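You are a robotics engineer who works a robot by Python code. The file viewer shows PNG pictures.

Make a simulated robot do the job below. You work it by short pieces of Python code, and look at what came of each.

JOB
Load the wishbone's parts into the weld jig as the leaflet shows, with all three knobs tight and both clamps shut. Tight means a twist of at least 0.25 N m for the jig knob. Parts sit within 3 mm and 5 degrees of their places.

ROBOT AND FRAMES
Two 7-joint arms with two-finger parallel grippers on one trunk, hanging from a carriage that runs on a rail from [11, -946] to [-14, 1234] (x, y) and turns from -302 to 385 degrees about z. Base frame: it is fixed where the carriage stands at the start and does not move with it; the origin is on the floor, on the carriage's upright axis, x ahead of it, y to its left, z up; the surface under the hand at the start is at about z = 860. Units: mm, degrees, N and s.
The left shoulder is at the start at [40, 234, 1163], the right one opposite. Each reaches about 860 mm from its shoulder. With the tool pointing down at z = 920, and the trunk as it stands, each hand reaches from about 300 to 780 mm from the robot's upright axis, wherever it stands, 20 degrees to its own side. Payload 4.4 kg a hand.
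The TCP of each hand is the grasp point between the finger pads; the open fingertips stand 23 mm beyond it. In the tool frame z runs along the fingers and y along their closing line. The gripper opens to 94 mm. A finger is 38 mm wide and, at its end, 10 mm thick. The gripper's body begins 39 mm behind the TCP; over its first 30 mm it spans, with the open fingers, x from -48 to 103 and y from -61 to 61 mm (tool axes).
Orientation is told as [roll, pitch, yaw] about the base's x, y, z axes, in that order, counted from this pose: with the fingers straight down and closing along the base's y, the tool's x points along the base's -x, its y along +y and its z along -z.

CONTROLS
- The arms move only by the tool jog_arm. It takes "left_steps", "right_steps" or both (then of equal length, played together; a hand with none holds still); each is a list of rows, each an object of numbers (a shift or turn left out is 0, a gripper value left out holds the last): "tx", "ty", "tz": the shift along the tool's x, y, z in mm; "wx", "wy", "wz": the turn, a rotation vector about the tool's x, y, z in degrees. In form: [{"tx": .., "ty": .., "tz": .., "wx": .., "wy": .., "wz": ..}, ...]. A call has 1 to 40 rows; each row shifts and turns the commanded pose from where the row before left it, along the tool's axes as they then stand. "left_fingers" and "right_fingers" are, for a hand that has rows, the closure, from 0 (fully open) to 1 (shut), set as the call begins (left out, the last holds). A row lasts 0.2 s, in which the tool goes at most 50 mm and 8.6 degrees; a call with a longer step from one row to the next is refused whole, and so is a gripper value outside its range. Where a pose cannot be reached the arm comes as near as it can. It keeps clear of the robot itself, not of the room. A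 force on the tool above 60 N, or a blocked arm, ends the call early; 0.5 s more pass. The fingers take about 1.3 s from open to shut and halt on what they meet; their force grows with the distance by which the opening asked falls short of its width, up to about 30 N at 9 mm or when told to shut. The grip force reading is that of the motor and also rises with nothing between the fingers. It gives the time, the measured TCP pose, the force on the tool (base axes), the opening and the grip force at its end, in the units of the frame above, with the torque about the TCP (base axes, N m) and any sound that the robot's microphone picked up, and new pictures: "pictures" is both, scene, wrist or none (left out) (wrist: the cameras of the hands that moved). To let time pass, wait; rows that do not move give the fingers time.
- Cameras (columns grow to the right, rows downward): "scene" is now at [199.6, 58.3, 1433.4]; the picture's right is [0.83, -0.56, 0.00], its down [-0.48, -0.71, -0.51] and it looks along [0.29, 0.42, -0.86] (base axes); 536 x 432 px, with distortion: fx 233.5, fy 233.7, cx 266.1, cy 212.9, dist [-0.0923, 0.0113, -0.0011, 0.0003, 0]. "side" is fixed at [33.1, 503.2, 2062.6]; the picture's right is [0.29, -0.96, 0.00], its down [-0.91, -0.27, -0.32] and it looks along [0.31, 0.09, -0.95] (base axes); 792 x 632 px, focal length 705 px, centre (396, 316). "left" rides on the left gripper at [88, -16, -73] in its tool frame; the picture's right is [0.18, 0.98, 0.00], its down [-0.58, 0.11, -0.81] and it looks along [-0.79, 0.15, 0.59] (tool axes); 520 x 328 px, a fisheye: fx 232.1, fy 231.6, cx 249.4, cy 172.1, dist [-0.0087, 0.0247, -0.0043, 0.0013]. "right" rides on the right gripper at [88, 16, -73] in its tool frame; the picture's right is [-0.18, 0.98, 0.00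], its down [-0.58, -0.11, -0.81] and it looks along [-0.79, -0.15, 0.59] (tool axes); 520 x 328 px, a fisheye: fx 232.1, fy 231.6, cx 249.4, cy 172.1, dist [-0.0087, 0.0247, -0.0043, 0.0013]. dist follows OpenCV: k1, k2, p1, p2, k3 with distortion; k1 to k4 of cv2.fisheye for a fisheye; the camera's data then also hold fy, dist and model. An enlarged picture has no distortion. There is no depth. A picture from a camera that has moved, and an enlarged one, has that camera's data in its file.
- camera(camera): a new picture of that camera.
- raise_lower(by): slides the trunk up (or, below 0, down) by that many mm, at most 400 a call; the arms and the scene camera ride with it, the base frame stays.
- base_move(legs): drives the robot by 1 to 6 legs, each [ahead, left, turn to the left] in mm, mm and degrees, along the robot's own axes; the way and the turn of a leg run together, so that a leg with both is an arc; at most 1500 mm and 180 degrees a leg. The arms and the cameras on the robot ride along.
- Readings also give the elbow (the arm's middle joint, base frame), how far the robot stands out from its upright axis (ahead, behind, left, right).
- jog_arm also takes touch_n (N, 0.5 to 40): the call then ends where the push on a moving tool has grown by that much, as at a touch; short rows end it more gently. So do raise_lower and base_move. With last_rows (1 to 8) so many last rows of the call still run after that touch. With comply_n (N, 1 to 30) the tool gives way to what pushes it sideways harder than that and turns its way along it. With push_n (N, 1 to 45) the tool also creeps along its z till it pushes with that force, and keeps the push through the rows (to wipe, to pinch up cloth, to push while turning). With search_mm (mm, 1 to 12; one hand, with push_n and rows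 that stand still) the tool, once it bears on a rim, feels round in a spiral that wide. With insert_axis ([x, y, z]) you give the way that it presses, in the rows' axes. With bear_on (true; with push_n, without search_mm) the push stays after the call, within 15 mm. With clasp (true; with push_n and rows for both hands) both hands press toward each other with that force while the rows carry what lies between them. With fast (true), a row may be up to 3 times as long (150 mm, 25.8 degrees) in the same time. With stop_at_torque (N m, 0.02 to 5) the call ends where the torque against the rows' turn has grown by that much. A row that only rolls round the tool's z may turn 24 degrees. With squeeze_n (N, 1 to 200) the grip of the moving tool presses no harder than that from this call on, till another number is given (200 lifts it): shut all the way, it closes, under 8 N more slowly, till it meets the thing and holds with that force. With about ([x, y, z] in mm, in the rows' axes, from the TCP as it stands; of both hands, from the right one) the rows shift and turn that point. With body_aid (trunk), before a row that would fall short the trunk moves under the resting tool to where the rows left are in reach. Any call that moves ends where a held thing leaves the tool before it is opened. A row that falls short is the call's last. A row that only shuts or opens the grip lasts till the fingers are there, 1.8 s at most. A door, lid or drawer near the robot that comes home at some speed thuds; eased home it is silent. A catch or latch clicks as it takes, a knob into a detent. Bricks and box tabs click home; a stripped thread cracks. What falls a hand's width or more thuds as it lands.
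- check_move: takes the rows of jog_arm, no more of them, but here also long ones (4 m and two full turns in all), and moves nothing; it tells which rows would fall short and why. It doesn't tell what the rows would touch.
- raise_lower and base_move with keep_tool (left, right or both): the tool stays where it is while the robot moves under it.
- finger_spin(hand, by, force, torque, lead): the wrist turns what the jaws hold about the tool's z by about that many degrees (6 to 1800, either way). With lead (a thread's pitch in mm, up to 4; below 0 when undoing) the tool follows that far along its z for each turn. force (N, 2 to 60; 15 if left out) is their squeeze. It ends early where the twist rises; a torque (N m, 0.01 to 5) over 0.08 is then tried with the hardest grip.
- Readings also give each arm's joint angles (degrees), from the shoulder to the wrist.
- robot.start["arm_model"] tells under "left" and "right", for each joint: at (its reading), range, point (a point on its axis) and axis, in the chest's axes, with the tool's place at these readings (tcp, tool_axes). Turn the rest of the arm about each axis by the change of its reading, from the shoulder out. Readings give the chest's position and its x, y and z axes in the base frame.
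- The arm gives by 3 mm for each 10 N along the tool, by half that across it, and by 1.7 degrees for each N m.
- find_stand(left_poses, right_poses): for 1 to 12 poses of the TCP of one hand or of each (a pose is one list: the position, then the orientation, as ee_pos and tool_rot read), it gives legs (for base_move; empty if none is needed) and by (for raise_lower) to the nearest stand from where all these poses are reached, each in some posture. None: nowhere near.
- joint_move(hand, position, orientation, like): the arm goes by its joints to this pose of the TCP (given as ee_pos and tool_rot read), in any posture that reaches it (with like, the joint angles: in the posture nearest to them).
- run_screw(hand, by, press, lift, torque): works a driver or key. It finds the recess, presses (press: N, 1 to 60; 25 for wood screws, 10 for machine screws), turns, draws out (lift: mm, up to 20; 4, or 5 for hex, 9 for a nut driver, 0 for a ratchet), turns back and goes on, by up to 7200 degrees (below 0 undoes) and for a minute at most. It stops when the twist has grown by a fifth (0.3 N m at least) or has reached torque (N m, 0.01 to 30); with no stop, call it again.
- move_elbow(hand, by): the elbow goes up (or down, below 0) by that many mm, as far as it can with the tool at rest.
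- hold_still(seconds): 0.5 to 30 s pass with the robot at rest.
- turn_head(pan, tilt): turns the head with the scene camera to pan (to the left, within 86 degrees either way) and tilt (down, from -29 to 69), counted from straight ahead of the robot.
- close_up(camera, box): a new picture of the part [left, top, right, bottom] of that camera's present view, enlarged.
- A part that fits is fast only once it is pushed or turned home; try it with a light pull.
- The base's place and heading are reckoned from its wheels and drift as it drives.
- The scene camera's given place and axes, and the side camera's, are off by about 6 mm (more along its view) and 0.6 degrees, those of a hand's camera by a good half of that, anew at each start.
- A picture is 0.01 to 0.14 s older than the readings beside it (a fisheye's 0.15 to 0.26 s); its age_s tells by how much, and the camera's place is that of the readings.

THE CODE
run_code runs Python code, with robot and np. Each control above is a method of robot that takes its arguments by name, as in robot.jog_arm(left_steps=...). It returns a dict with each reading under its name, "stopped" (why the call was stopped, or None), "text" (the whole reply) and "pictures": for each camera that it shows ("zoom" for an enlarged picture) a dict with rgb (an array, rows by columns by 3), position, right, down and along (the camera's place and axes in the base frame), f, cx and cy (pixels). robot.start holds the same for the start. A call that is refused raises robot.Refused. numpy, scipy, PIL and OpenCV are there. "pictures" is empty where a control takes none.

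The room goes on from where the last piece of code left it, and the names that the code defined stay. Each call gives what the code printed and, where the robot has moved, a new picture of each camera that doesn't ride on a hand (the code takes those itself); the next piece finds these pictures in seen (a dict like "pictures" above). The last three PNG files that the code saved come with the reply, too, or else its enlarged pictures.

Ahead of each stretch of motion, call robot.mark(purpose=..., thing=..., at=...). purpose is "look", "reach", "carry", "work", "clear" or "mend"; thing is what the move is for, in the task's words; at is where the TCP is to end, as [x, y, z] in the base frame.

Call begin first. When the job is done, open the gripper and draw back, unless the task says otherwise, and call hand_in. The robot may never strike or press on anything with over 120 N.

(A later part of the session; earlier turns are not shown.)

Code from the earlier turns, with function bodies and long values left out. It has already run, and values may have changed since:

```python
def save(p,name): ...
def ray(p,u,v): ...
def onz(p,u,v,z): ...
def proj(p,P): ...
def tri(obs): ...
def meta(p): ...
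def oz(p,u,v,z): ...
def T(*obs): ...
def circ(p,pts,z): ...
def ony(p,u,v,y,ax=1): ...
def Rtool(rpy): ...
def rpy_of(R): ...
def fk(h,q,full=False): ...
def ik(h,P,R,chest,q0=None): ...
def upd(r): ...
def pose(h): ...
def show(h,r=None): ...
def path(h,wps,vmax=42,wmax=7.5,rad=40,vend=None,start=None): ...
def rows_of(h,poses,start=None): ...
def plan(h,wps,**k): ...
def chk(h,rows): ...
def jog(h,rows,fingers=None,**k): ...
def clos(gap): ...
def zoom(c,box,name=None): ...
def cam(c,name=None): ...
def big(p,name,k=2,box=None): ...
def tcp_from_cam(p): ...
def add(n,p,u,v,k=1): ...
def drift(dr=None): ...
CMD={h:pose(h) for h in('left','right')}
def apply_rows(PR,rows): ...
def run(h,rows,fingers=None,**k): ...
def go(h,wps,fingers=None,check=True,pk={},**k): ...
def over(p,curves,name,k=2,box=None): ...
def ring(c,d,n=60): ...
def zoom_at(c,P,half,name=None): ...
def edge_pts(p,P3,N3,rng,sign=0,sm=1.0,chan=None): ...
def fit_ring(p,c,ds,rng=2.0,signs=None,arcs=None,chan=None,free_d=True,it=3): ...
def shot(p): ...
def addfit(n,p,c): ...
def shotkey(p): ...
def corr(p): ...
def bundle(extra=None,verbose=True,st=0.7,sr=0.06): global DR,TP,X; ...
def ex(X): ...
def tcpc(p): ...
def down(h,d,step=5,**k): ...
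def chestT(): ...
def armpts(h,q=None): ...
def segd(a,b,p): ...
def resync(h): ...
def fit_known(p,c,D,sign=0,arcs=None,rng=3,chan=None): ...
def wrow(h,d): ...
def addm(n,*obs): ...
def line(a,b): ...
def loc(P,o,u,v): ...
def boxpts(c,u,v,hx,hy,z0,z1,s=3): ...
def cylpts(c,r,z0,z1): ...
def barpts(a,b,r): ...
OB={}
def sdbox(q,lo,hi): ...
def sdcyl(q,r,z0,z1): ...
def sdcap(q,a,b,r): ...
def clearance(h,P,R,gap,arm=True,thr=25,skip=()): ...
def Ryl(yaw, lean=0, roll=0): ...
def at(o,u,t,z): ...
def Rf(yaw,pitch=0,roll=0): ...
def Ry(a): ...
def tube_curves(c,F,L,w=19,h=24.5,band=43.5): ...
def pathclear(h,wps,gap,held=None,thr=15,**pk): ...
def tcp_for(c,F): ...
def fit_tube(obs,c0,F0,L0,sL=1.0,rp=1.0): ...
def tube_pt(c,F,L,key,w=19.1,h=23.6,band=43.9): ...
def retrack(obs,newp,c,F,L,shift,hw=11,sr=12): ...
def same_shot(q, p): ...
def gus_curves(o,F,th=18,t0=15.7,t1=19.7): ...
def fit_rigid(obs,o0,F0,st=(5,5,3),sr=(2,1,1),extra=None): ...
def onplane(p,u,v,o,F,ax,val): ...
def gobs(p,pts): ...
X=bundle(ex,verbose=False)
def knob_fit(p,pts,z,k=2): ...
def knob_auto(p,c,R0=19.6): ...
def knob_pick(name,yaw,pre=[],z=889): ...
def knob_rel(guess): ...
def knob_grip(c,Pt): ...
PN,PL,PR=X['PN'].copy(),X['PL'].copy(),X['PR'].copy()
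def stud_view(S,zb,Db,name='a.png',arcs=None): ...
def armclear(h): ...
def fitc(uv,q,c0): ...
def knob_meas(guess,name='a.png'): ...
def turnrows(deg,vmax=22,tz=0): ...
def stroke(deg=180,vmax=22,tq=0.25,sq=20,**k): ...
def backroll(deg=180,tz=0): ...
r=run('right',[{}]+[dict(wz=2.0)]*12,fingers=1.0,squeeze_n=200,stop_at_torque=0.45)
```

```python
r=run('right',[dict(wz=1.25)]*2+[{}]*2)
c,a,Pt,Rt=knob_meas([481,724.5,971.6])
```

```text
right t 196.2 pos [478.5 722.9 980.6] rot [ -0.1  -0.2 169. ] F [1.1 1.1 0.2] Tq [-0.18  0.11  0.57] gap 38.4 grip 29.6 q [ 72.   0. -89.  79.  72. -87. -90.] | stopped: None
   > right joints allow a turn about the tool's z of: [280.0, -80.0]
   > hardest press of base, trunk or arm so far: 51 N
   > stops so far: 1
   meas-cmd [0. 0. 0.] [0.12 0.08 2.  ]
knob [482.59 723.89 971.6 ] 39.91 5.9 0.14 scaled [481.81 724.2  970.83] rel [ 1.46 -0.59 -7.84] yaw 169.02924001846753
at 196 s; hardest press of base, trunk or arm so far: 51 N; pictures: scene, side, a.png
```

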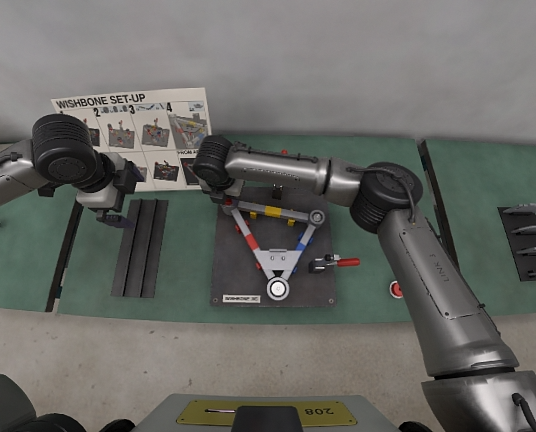

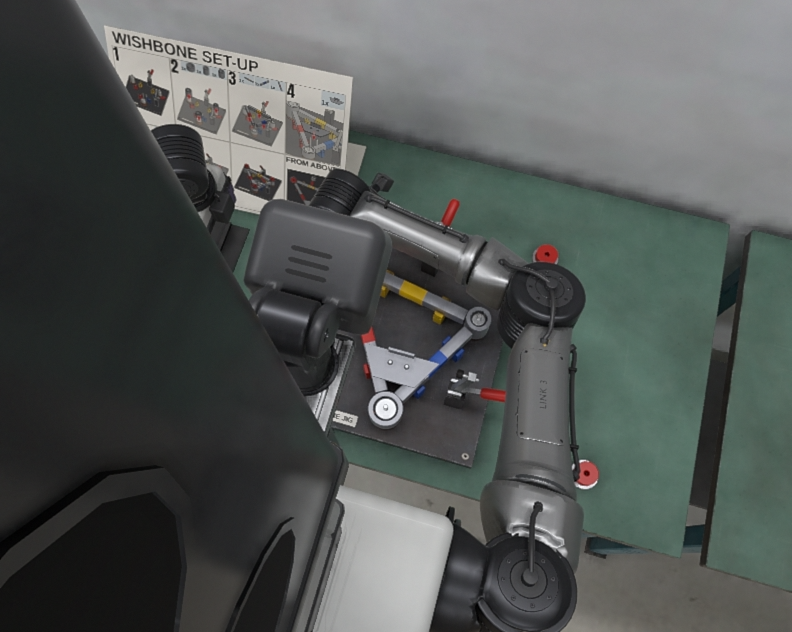

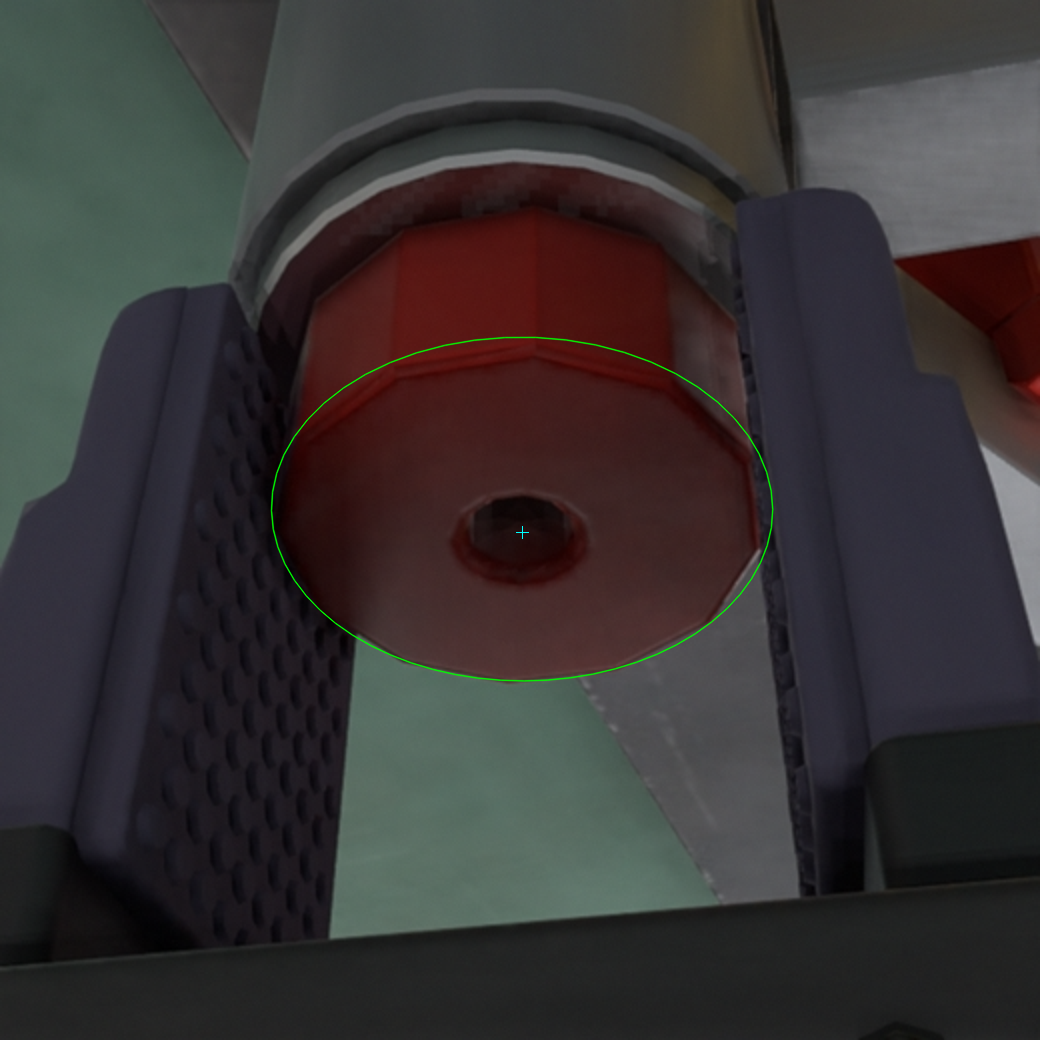

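```python
print(list(OB), X['K1'], X['K3'],PR,PN)
for yaw in range(240,-61,-20):
    print(yaw, clearance('right',[PR[0],PR[1],973],[0,0,yaw],49,arm=False,thr=30))
print()
for yaw in range(280,-21,-20):
    print(yaw, clearance('right',[PN[0],PN[1],964],[0,0,yaw],49,arm=False,thr=30))
for yaw in (168.6,198.6,228.6): print(yaw, clearance('right',[X['K1'][0],X['K1'][1],889],[0,0,yaw],60,thr=60))
```

```text
['c2base', 'c2arm', 'c2handle', 'c1base', 'c1arm', 'c1handle', 'PN', 'PL', 'PR', 'pins', 'bluecr', 'redcr', 'yelcr', 'leaflet', 'ytube', 'btube', 'rtube'] [614.81 392.49 881.99] [251.49 243.86 881.97] [436.7  481.76 958.74] [249.35 586.72 949.64]
240 [('c1arm', 'cam', 14.9), ('PR', 'finger', 6.1), ('ytube', 'finger', 19.3), ('btube', 'finger', 18.0)]
220 [('PR', 'finger', 6.0), ('ytube', 'finger', 18.0), ('btube', 'finger', 18.0)]
200 [('PR', 'finger', 5.9), ('ytube', 'finger', 18.0), ('btube', 'finger', 18.0)]
180 [('PR', 'finger', 5.9), ('ytube', 'finger', 18.0), ('btube', 'finger', 18.1)]
160 [('PR', 'finger', 5.8), ('ytube', 'finger', 18.0), ('btube', 'finger', 21.0)]
140 [('PR', 'finger', 5.8), ('ytube', 'finger', 18.0), ('btube', 'finger', 21.0)]
120 [('PR', 'finger', 5.9), ('ytube', 'finger', 18.0), ('btube', 'finger', 18.1)]
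100 [('PR', 'finger', 5.9), ('ytube', 'finger', 19.1), ('btube', 'finger', 18.0)]
80 [('PR', 'finger', 6.0), ('ytube', 'finger', 23.2), ('btube', 'finger', 18.0)]
60 [('PR', 'finger', 6.1), ('ytube', 'finger', 19.3), ('btube', 'finger', 18.0)]
40 [('c2arm', 'cam', 25.7), ('PR', 'finger', 6.0), ('ytube', 'finger', 18.0), ('btube', 'finger', 18.0)]
20 [('c2arm', 'cam', 2.8), ('PR', 'finger', 5.9), ('ytube', 'finger', 18.0), ('btube', 'finger', 18.0)]
0 [('c2arm', 'cam', 3.0), ('PR', 'finger', 5.9), ('ytube', 'finger', 18.0), ('btube', 'finger', 18.1)]
-20 [('c2arm', 'cam', 28.2), ('PR', 'finger', 5.8), ('ytube', 'finger', 18.0), ('btube', 'finger', 21.0)]
-40 [('PR', 'finger', 5.8), ('ytube', 'finger', 18.0), ('btube', 'finger', 21.0)]
-60 [('PR', 'finger', 5.9), ('ytube', 'finger', 18.0), ('btube', 'finger', 18.1)]

280 [('PN', 'finger', 5.0), ('bluecr', 'finger', 27.4), ('btube', 'finger', 9.0), ('rtube', 'finger', 9.0)]
260 [('PN', 'finger', 5.0), ('bluecr', 'finger', 27.4), ('btube', 'finger', 9.0), ('rtube', 'finger', 9.0)]
240 [('PN', 'finger', 5.0), ('btube', 'finger', 9.0), ('rtube', 'finger', 9.2)]
220 [('PN', 'finger', 5.0), ('bluecr', 'finger', 27.3), ('btube', 'finger', 9.0), ('rtube', 'finger', 15.5)]
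200 [('PN', 'finger', 5.0), ('bluecr', 'finger', 27.5), ('btube', 'finger', 9.0), ('rtube', 'finger', 14.8)]
180 [('PN', 'finger', 5.0), ('btube', 'finger', 9.3), ('rtube', 'finger', 9.1)]
160 [('c2arm', 'cam', 24.7), ('PN', 'finger', 5.0), ('btube', 'finger', 15.7), ('rtube', 'finger', 9.0)]
140 [('c2arm', 'cam', -4.7), ('PN', 'finger', 5.0), ('btube', 'finger', 14.7), ('rtube', 'finger', 9.0)]
120 [('c2arm', 'cam', -5.1), ('PN', 'finger', 5.0), ('btube', 'finger', 9.1), ('rtube', 'finger', 9.0)]
100 [('c2arm', 'cam', 26.4), ('PN', 'finger', 5.0), ('bluecr', 'finger', 27.4), ('btube', 'finger', 9.0), ('rtube', 'finger', 9.0)]
80 [('PN', 'finger', 5.0), ('bluecr', 'finger', 27.4), ('btube', 'finger', 9.0), ('rtube', 'finger', 9.0)]
60 [('PN', 'finger', 5.0), ('btube', 'finger', 9.0), ('rtube', 'finger', 9.2)]
40 [('PN', 'finger', 5.0), ('bluecr', 'finger', 27.3), ('btube', 'finger', 9.0), ('rtube', 'finger', 15.5)]
20 [('PN', 'finger', 5.0), ('bluecr', 'finger', 27.5), ('btube', 'finger', 9.0), ('rtube', 'finger', 14.8)]
0 [('PN', 'finger', 5.0), ('btube', 'finger', 9.3), ('rtube', 'finger', 9.1)]
-20 [('PN', 'finger', 5.0), ('btube', 'finger', 15.7), ('rtube', 'finger', 9.0)]
168.6 []
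198.6 []
228.6 [('c2handle', 'elbow', 19.2)]
at 196 s; hardest press of base, trunk or arm so far: 51 N; pictures: none, as the robot has not moved
```

```python
robot.mark(purpose='clear',thing='jig knob',at=[482,720,1085])
run('right',[{}],fingers=clos(60))
k=X['K1']
pre=[([481,722,1092],[0,0,172]),([570,505,1092],[0,0,188]),([k[0],k[1],1010],[0,0,198.6])]
print(pathclear('right',pre+[([k[0],k[1],922],[0,0,198.6])],60,thr=30,rad=45))
c,a,Pt,D,e=knob_pick('K1',198.6,pre); armclear('right')
```

```text
right t 197.0 pos [478.5 722.9 980.6] rot [  0.   -0.1 168. ] F [-0.5  0.   0.4] Tq [0.01 0.03 0.  ] gap 60.4 grip 0.0 q [ 72.   0. -89.  79.  72. -87. -89.] | stopped: None
   > right joints allow a turn about the tool's z of: [280.0, -80.0]
   > hardest press of base, trunk or arm so far: 51 N
   > stops so far: 1
   meas-cmd [0. 0. 0.] [ 0. -0.  1.]
{('PL', 'finger'): 20.3}
right t 200.9 pos [621.6 397.3 923.1] rot [   0.    -0.3 -160.6] F [-0.1  0.1  0.2] Tq [ 0.02  0.   -0.01] gap 60.4 grip 0.1 q [  68.   30.  -85.   67.   75.  -78. -160.] | stopped: None
   > right joints allow a turn about the tool's z of: [360.0, -10.0]
   > hardest press of base, trunk or arm so far: 51 N
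   > stops so far: 1
   meas-cmd [6.79 4.81 1.1 ] [-0.1   0.28  0.8 ]
knob [613.89 392.85 880.79] 39.9 3.3 0.03 rel [ -7.06  -6.26 -41.47]
elbow [355.2, 223.3, 1161.3] []
at 201 s; hardest press of base, trunk or arm so far: 51 N; pictures: scene, side, a.png
```

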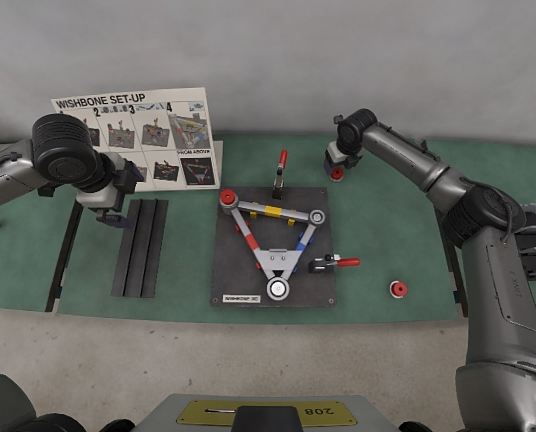

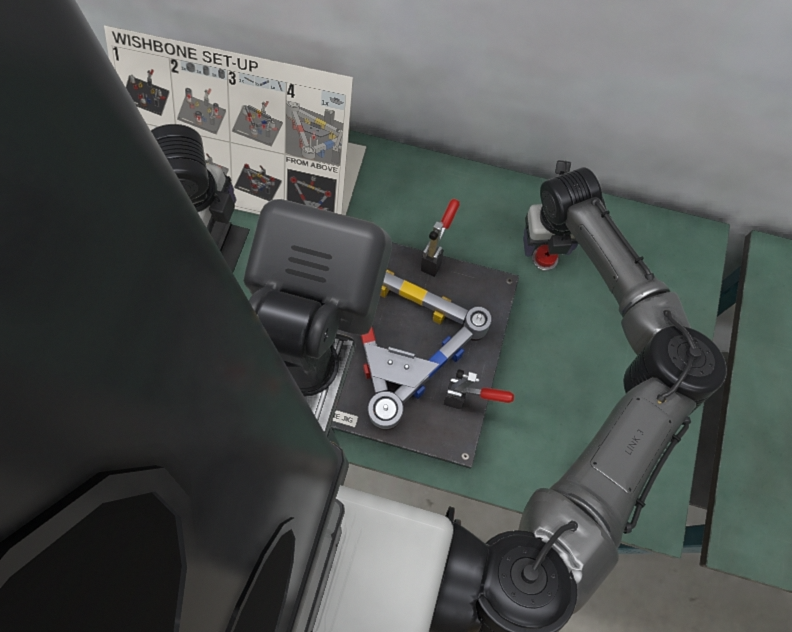

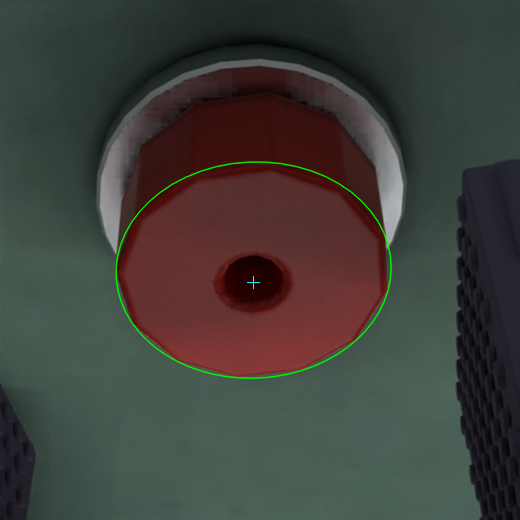

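```python
resync('right'); CMD['right']=(CMD['right'][0],CMD['right'][1])
P,R=CMD['right']; d=c-Pt+[0,0,7.8]; Rg=Rtool([0,0,198.4])
go('right',[(P+[d[0],d[1],d[2]/2],Rg),(P+d,Rg)],pk=dict(vmax=18))
p=cam('right'); c,a,Pt,Rt=knob_meas(tcp_from_cam(p)[0]-[0,0,7.5])
```

```text
right t 202.4 pos [614.7 390.3 886.7] rot [   0.1    0.3 -161.2] F [0.1 0.2 0. ] Tq [0.02 0.01 0.02] gap 60.4 grip 0.0 q [  66.   30.  -86.   65.   74.  -74. -161.] | stopped: None
   > right joints allow a turn about the tool's z of: [360.0, -10.0]
   > hardest press of base, trunk or arm so far: 51 N
   > stops so far: 1
   meas-cmd [ 0.59 -1.94 -2.17] [ 0.   -0.32  0.4 ]
knob [612.66 392.08 879.72] 40.28 3.2 0.1 scaled [612.61 392.08 879.69] rel [-3.04  0.75 -7.5 ] yaw -161.28086882233237
at 202 s; hardest press of base, trunk or arm so far: 51 N; pictures: scene, side, a.png
```

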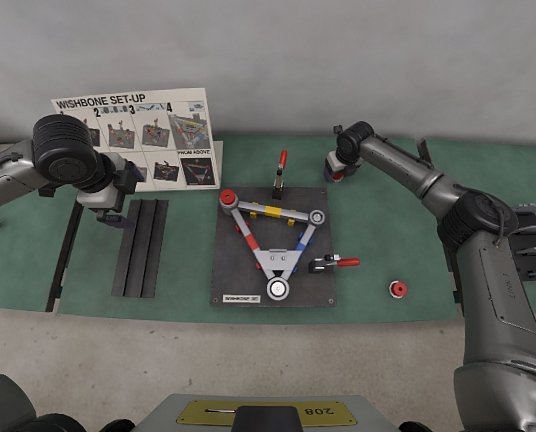

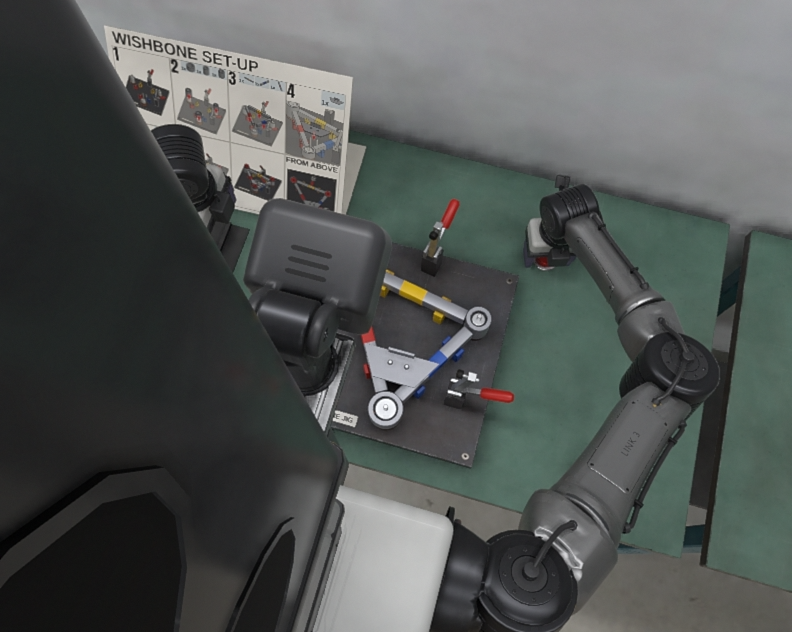

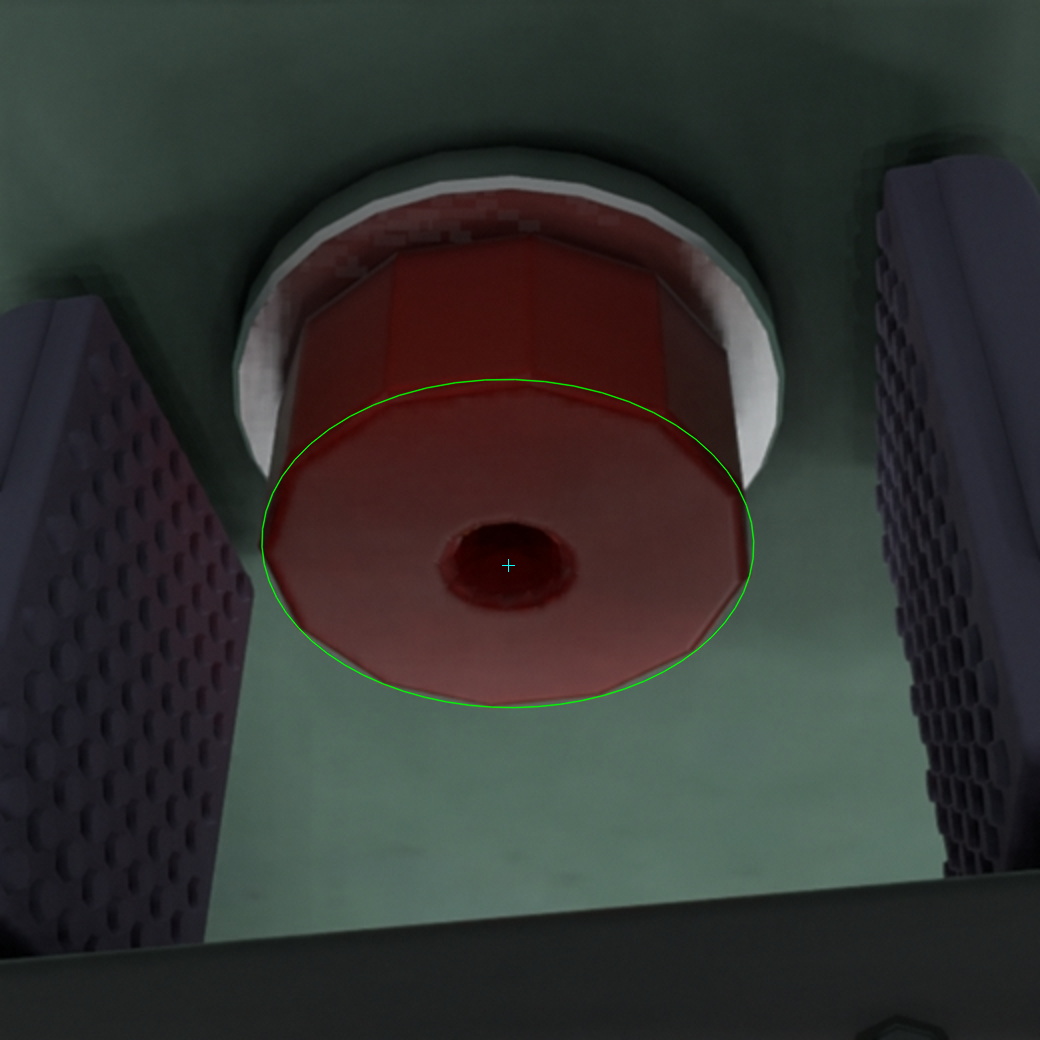

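```python
d=c-Pt; d[2]=0
run('right',[wrow('right',d*0.9)]+[{}]*4,fingers=1.0,squeeze_n=200)
p=cam('right'); c,a,Pt,Rt=knob_meas(tcp_from_cam(p)[0]-[0,0,7.5]); KC=Rt.T@(c-Pt); print('KC',KC)
c2,a2,Pt2,Rt2=knob_rel(c); print(Rt2.T@(c2-Pt2))
```

```text
right t 203.7 pos [613.1 389.7 886.8] rot [   0.2    0.5 -161.6] F [-0.5  0.4 -1.1] Tq [-0.05 -0.03  0.04] gap 45.6 grip 29.8 q [  66.   30.  -86.   66.   74.  -74. -160.] | stopped: None
   > right joints allow a turn about the tool's z of: [360.0, -10.0]
   > hardest press of base, trunk or arm so far: 51 N
   > stops so far: 1
   meas-cmd [ 1.73 -3.22 -2.07] [-0.03 -0.54 -0.  ]
knob [611.89 391.53 879.91] 40.75 3.4 0.15 scaled [612.85 391.65 880.79] rel [ 0.44  0.44 -7.5 ] yaw -161.5904995207272
KC [ 0.52 -0.3   7.5 ]
knob [614.05 392.04 881.76] 40.3 3.3 0.15 rel [ 2.6   0.95 -5.65] tool [ 2.74 -0.1   5.67]
[ 2.74 -0.1   5.67]
at 204 s; hardest press of base, trunk or arm so far: 51 N; pictures: scene, side, a.png
```

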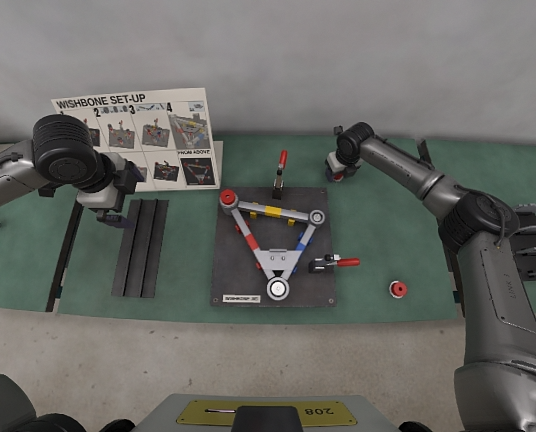

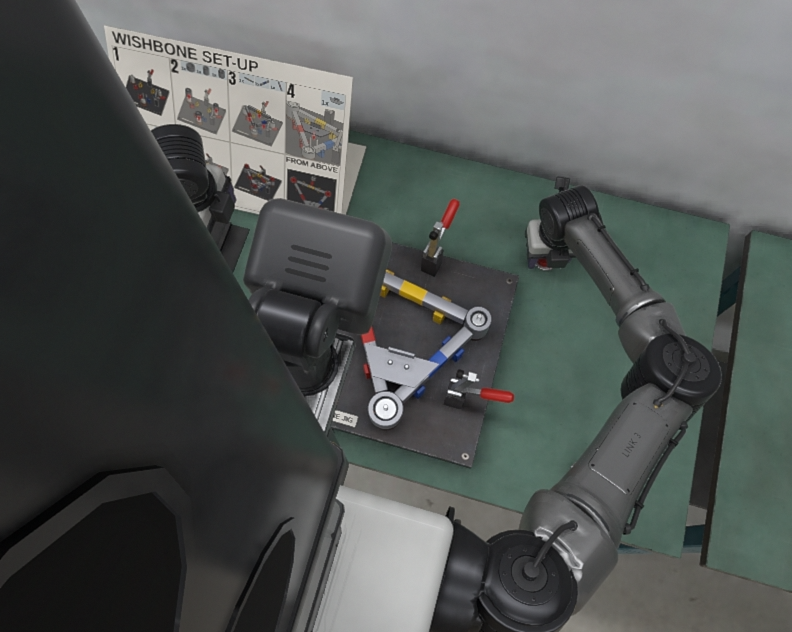

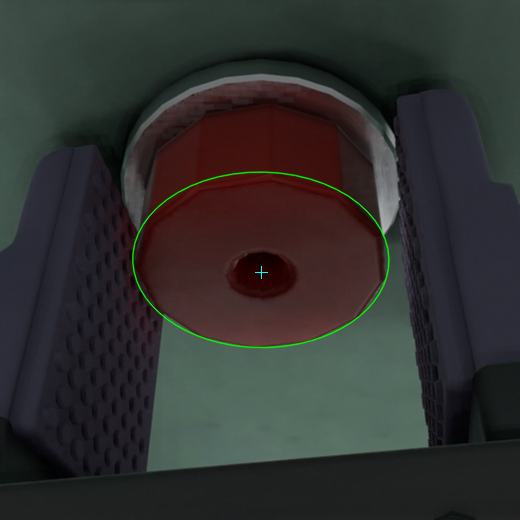

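```python
robot.mark(purpose='mend',thing='jig knob',at=[614,391,889.5])
run('right',[{}],fingers=clos(51))
run('right',[wrow('right',[0.8,0.4,3.0]),{}])
run('right',[{}],fingers=1.0)
p=cam('right'); Pt=tcp_from_cam(p)[0]; c,a,Pt,Rt=knob_meas(Pt-[0,0,8],'b.png'); KC=Rt.T@(c-Pt); print('KC',KC)
c2,a2,Pt2,Rt2=knob_rel(c); print(Rt2.T@(c2-Pt2))
```

```text
right t 204.7 pos [613.1 389.8 887.1] rot [   0.2    0.5 -161.6] F [ 0.3  0.5 -0.3] Tq [0.02 0.01 0.02] gap 50.8 grip 0.1 q [  66.   30.  -86.   66.   74.  -74. -160.] | stopped: None
   > right joints allow a turn about the tool's z of: [360.0, -10.0]
   > hardest press of base, trunk or arm so far: 51 N
   > stops so far: 1
   meas-cmd [ 1.73 -3.12 -1.77] [-0.03 -0.54 -0.  ]
right t 205.2 pos [612.5 391.4 890.6] rot [   0.2    0.5 -161.6] F [-1.  -0.2 -0.1] Tq [-0.02  0.    0.03] gap 50.8 grip 0.1 q [  66.   30.  -86.   66.   74.  -74. -160.] | stopped: None
   > right joints allow a turn about the tool's z of: [360.0, -10.0]
   > hardest press of base, trunk or arm so far: 51 N
   > stops so far: 1
   meas-cmd [ 0.33 -1.92 -1.27] [-0.03 -0.54 -0.  ]
right t 206.2 pos [612.5 391.6 890.6] rot [   0.2    0.5 -161.6] F [ 0.2  0.  -0.2] Tq [0.01 0.01 0.02] gap 38.2 grip 30.3 q [  66.   30.  -86.   66.   74.  -74. -160.] | stopped: None
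   > right joints allow a turn about the tool's z of: [360.0, -10.0]
   > hardest press of base, trunk or arm so far: 51 N
   > stops so far: 1
   meas-cmd [ 0.33 -1.72 -1.27] [-0.03 -0.54 -0.  ]
knob [614.31 390.99 882.76] 40.2 17.4 0.12 scaled [614.1  390.96 882.56] rel [ 1.96 -0.23 -8.  ] yaw -161.69415903908276
KC [1.73 0.8  8.02]
knob [614.36 391.93 881.47] 39.87 3.3 0.12 rel [ 2.01  0.71 -9.29] tool [ 2.06 -0.07  9.3 ]
[ 2.06 -0.07  9.3 ]
at 206 s; hardest press of base, trunk or arm so far: 51 N; pictures: scene, side, b.png, a.png
```

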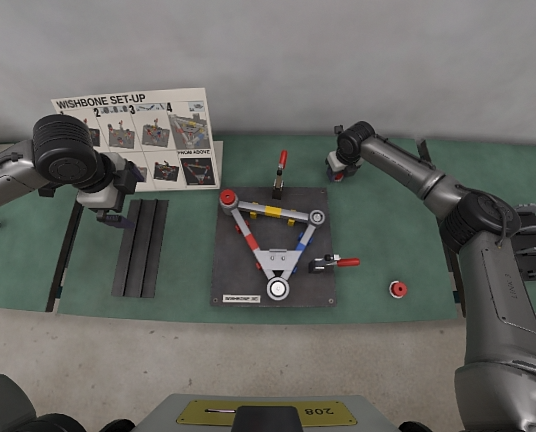

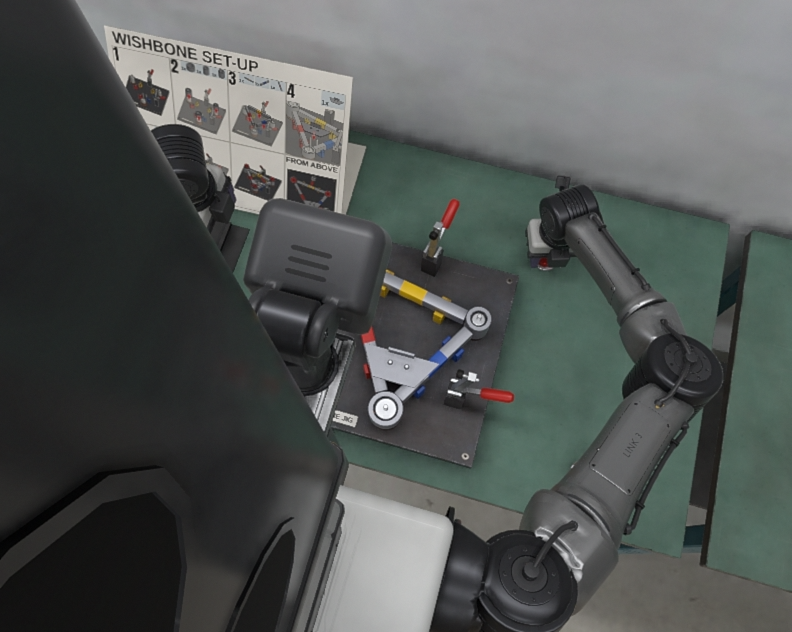

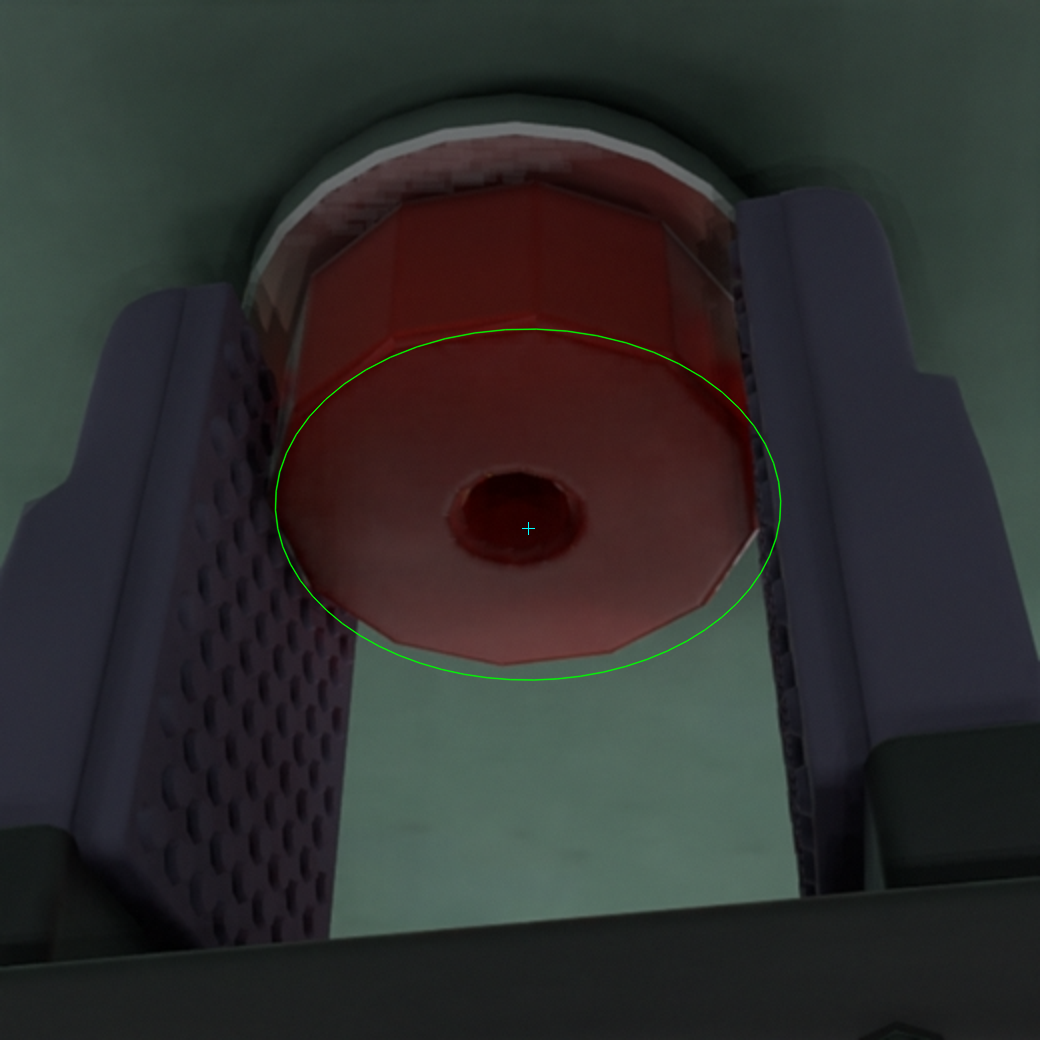

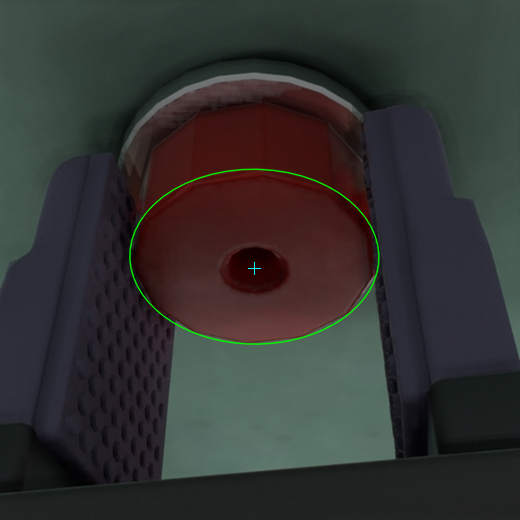

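```python
KC=np.array([2.3,-0.07,9.0])
yaw=215; R=Rtool([0,0,yaw]); off=R@KC; Pk=np.array([PR[0],PR[1],0])-[off[0],off[1],0]
robot.mark(purpose='carry',thing='jig knob',at=[Pk[0],Pk[1],978])
resync('right'); P=CMD['right'][0]
wps=[([P[0]-8,P[1]+4,985],[0,0,199]),([500,450,1040],[0,0,208]),(Pk+[0,0,1022],R)]
print(pathclear('right',wps,38.5,held=(KC+[0,0,10.75],np.eye(3),[-24,-24,-10.75],[24,24,10.75]),thr=35,rad=45))
go('right',wps,pk=dict(rad=45)); armclear('right')
Z,c,kc=stud_view(PR,944,41.8,arcs=110)
```

```text
{('PR', 'held'): 33.0}
right t 208.6 pos [ 435.6  482.3 1024.1] rot [   0.1    0.  -145.2] F [ 0.5 -0.2 -0.7] Tq [ 0.    0.01 -0.02] gap 38.2 grip 30.5 q [  74.   39.  -86.  116.   75.  -90. -137.] | stopped: None
   > right joints allow a turn about the tool's z of: [320.0, -30.0]
   > hardest press of base, trunk or arm so far: 51 N
   > stops so far: 1
   meas-cmd [0.74 1.92 2.1 ] [-0.08 -0.06 -0.2 ]
elbow [334.1, 169.4, 1198.0] []
bush rim [434.09 481.88 941.04] 0.18 knob [ 438.45  483.29 1015.47] d [-4.36 -1.41]
at 209 s; hardest press of base, trunk or arm so far: 51 N; pictures: scene, side, a.png
```

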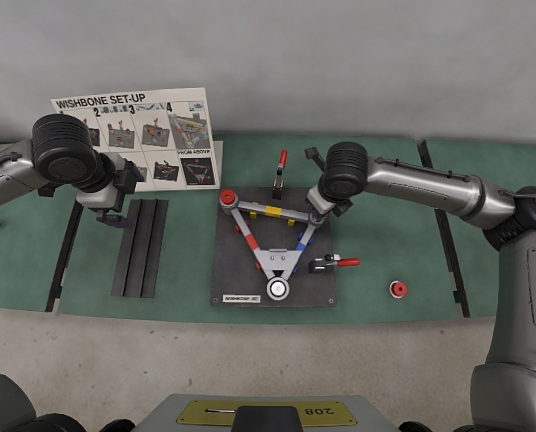

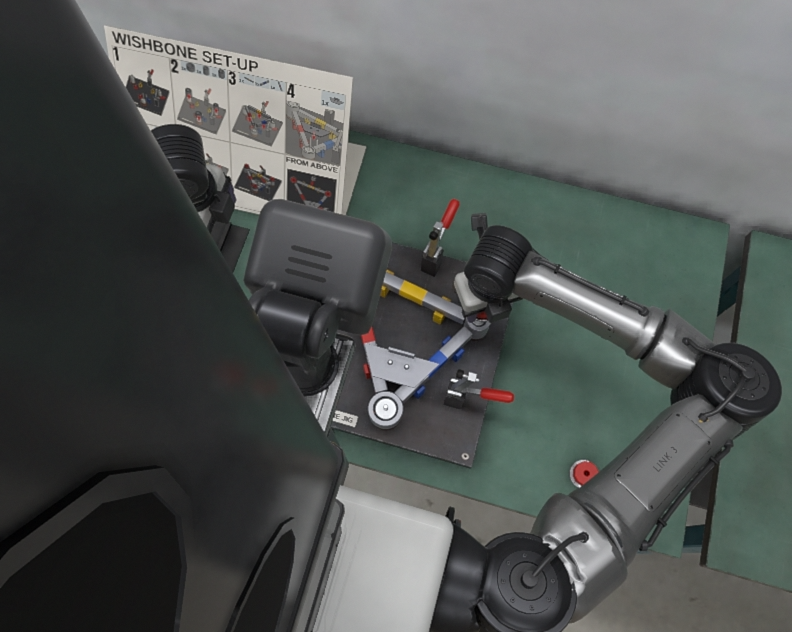

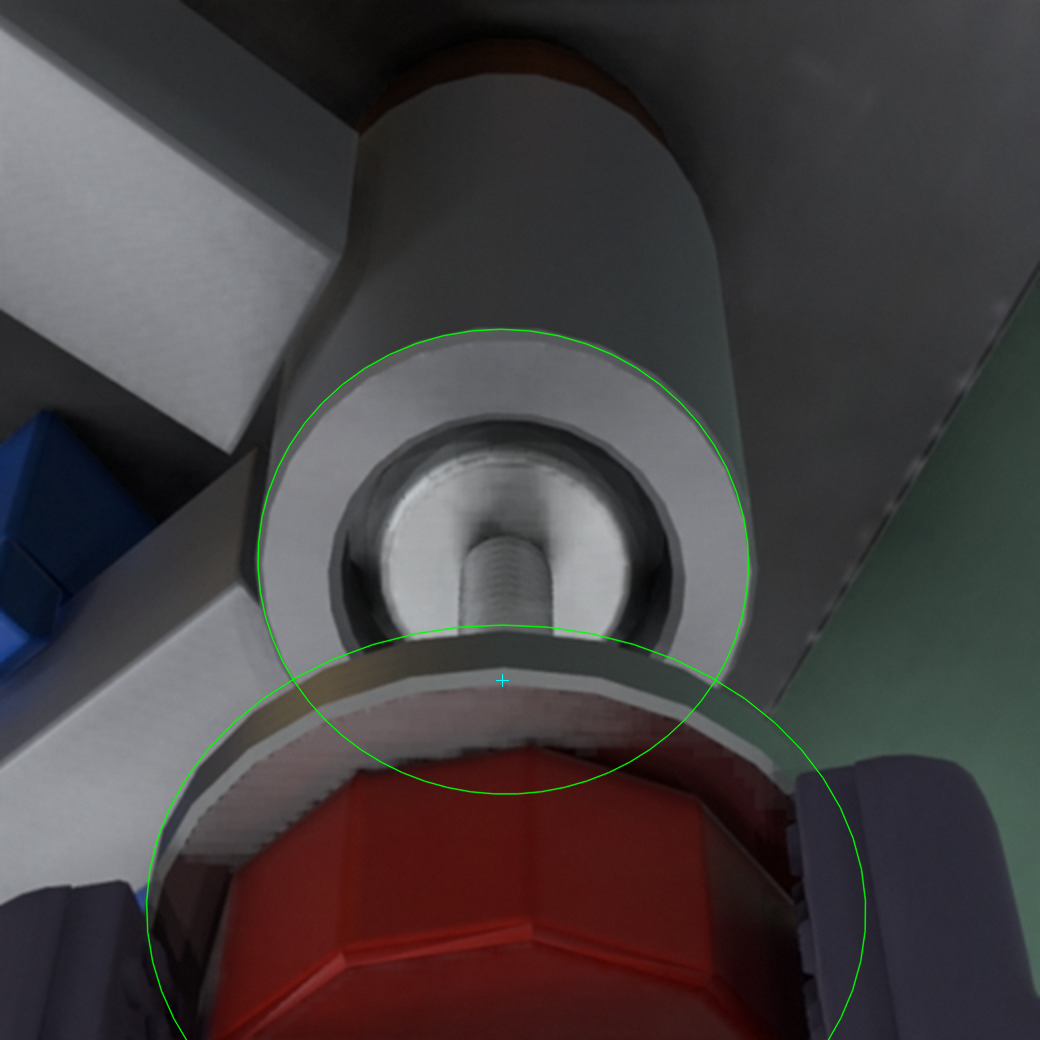

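```python
q=corr(Z); o=q['position']; cc=o+(c-o)*(943.4-o[2])/(c[2]-o[2]); KC=np.array([2.0,-0.07,9.0])
Pt,Rt=tcp_from_cam(Z); kc=Pt+Rt@KC; d=cc-kc; print(cc,d)
P,R=CMD['right']; dz=993-Pt[2]
go('right',[(P+[d[0],d[1],dz*0.6],R),(P+[d[0],d[1],dz],R)],pk=dict(vmax=16))
Z,c,kc=stud_view(PR,943.4,41.8,arcs=60)
```

```text
[435.36 482.43 943.4 ] [ -2.85  -0.69 -72.07]
right t 209.9 pos [433.  478.8 993.6] rot [   0.1    0.  -145.2] F [-0.3 -0.8 -1.4] Tq [-0.02  0.05 -0.03] gap 38.2 grip 30.1 q [  71.   39.  -88.  115.   72.  -87. -138.] | stopped: None
   > right joints allow a turn about the tool's z of: [320.0, -30.0]
   > hardest press of base, trunk or arm so far: 51 N
   > stops so far: 1
   meas-cmd [ 1.   -0.89  3.08] [-0.08 -0.06 -0.2 ]
bush rim [437.74 481.02 944.56] 0.04 knob [434.89 479.28 985.09] d [2.85 1.74]
at 210 s; hardest press of base, trunk or arm so far: 51 N; pictures: scene, side, a.png
```

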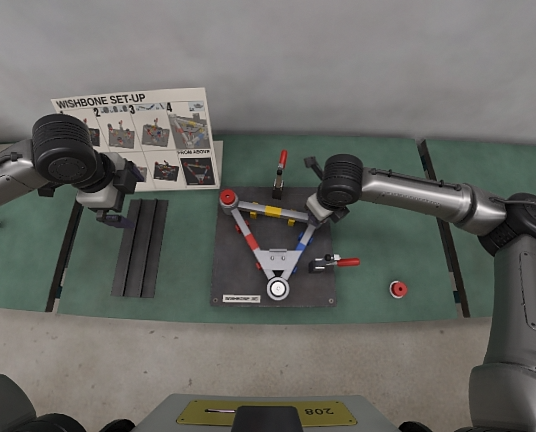

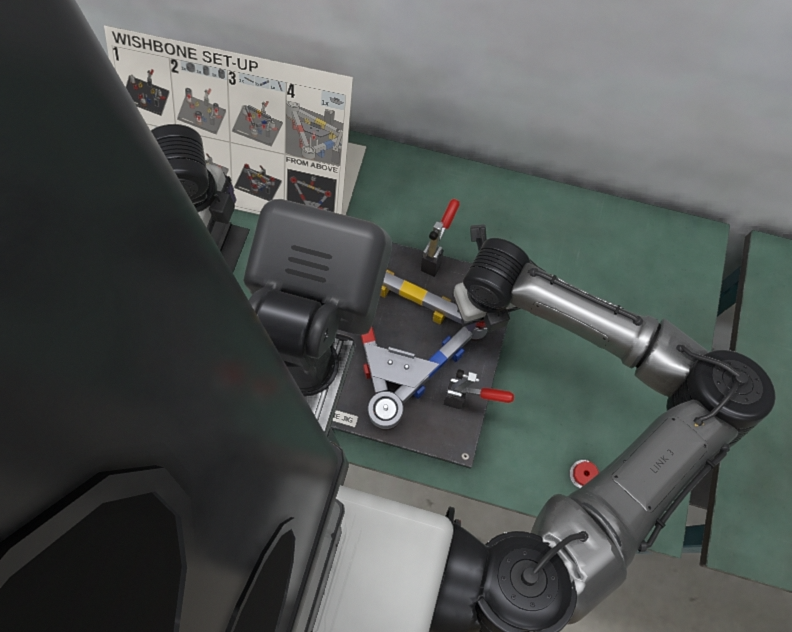

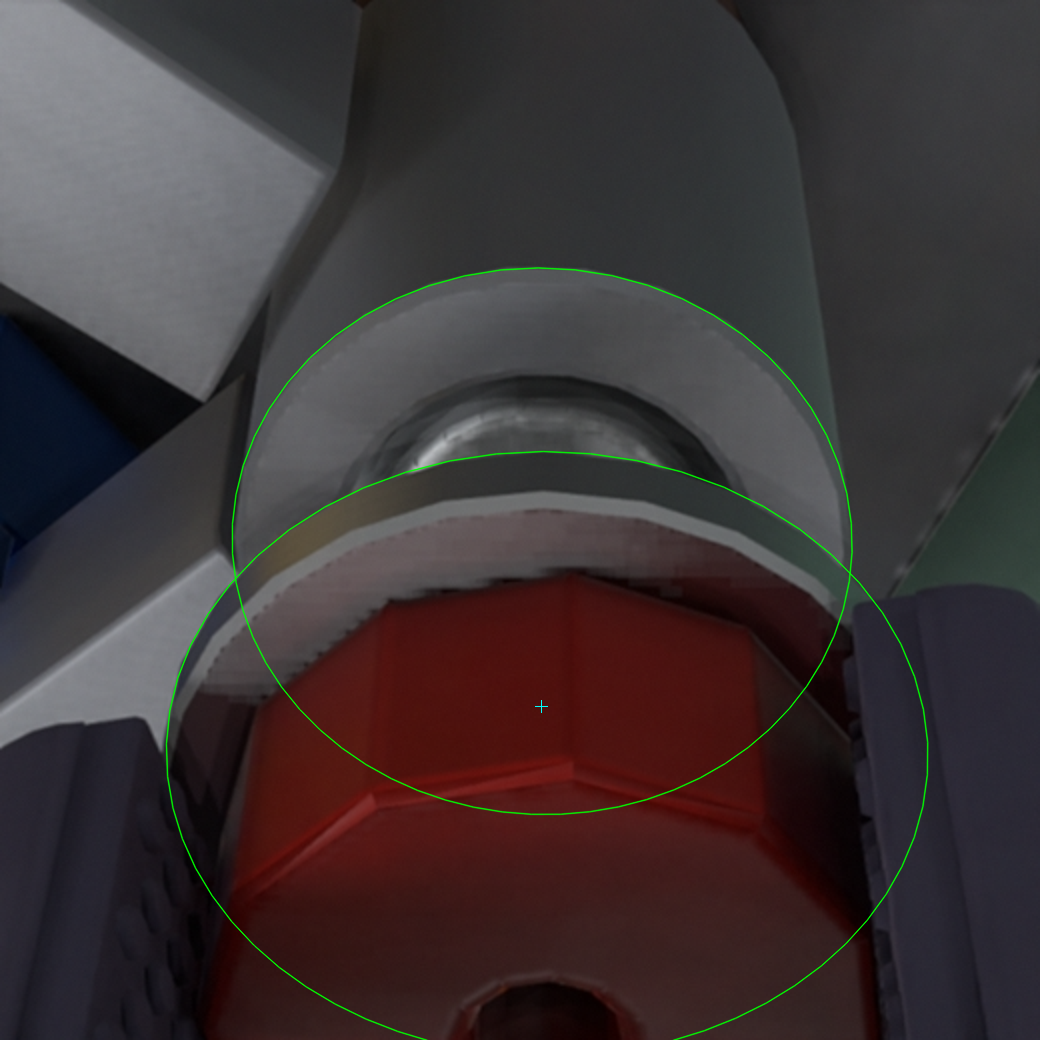

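```python
r=run('right',[wrow('right',[2.1,1.6,-1.5]),{}])
Z,c,kc=stud_view(PR,943.4,41.8,arcs=60)
q=corr(Z); o=q['position']; cc=o+(c-o)*(943.6-o[2])/(c[2]-o[2]); print(cc-kc)
```

```text
right t 210.6 pos [435.4 479.5 992.1] rot [   0.1   -0.1 -145.2] F [-0.4  0.   0.3] Tq [-0.02 -0.01 -0.01] gap 38.2 grip 30.1 q [  71.   39.  -88.  115.   72.  -87. -138.] | stopped: None
   > right joints allow a turn about the tool's z of: [320.0, -30.0]
   > hardest press of base, trunk or arm so far: 51 N
   > stops so far: 1
   meas-cmd [ 1.3  -1.79  3.08] [-0.14  0.02 -0.2 ]
bush rim [437.81 481.99 946.48] 0.04 knob [436.92 482.35 983.37] d [ 0.9  -0.36]
[ -1.02  -1.22 -39.77]
at 211 s; hardest press of base, trunk or arm so far: 51 N; pictures: scene, side, a.png
```

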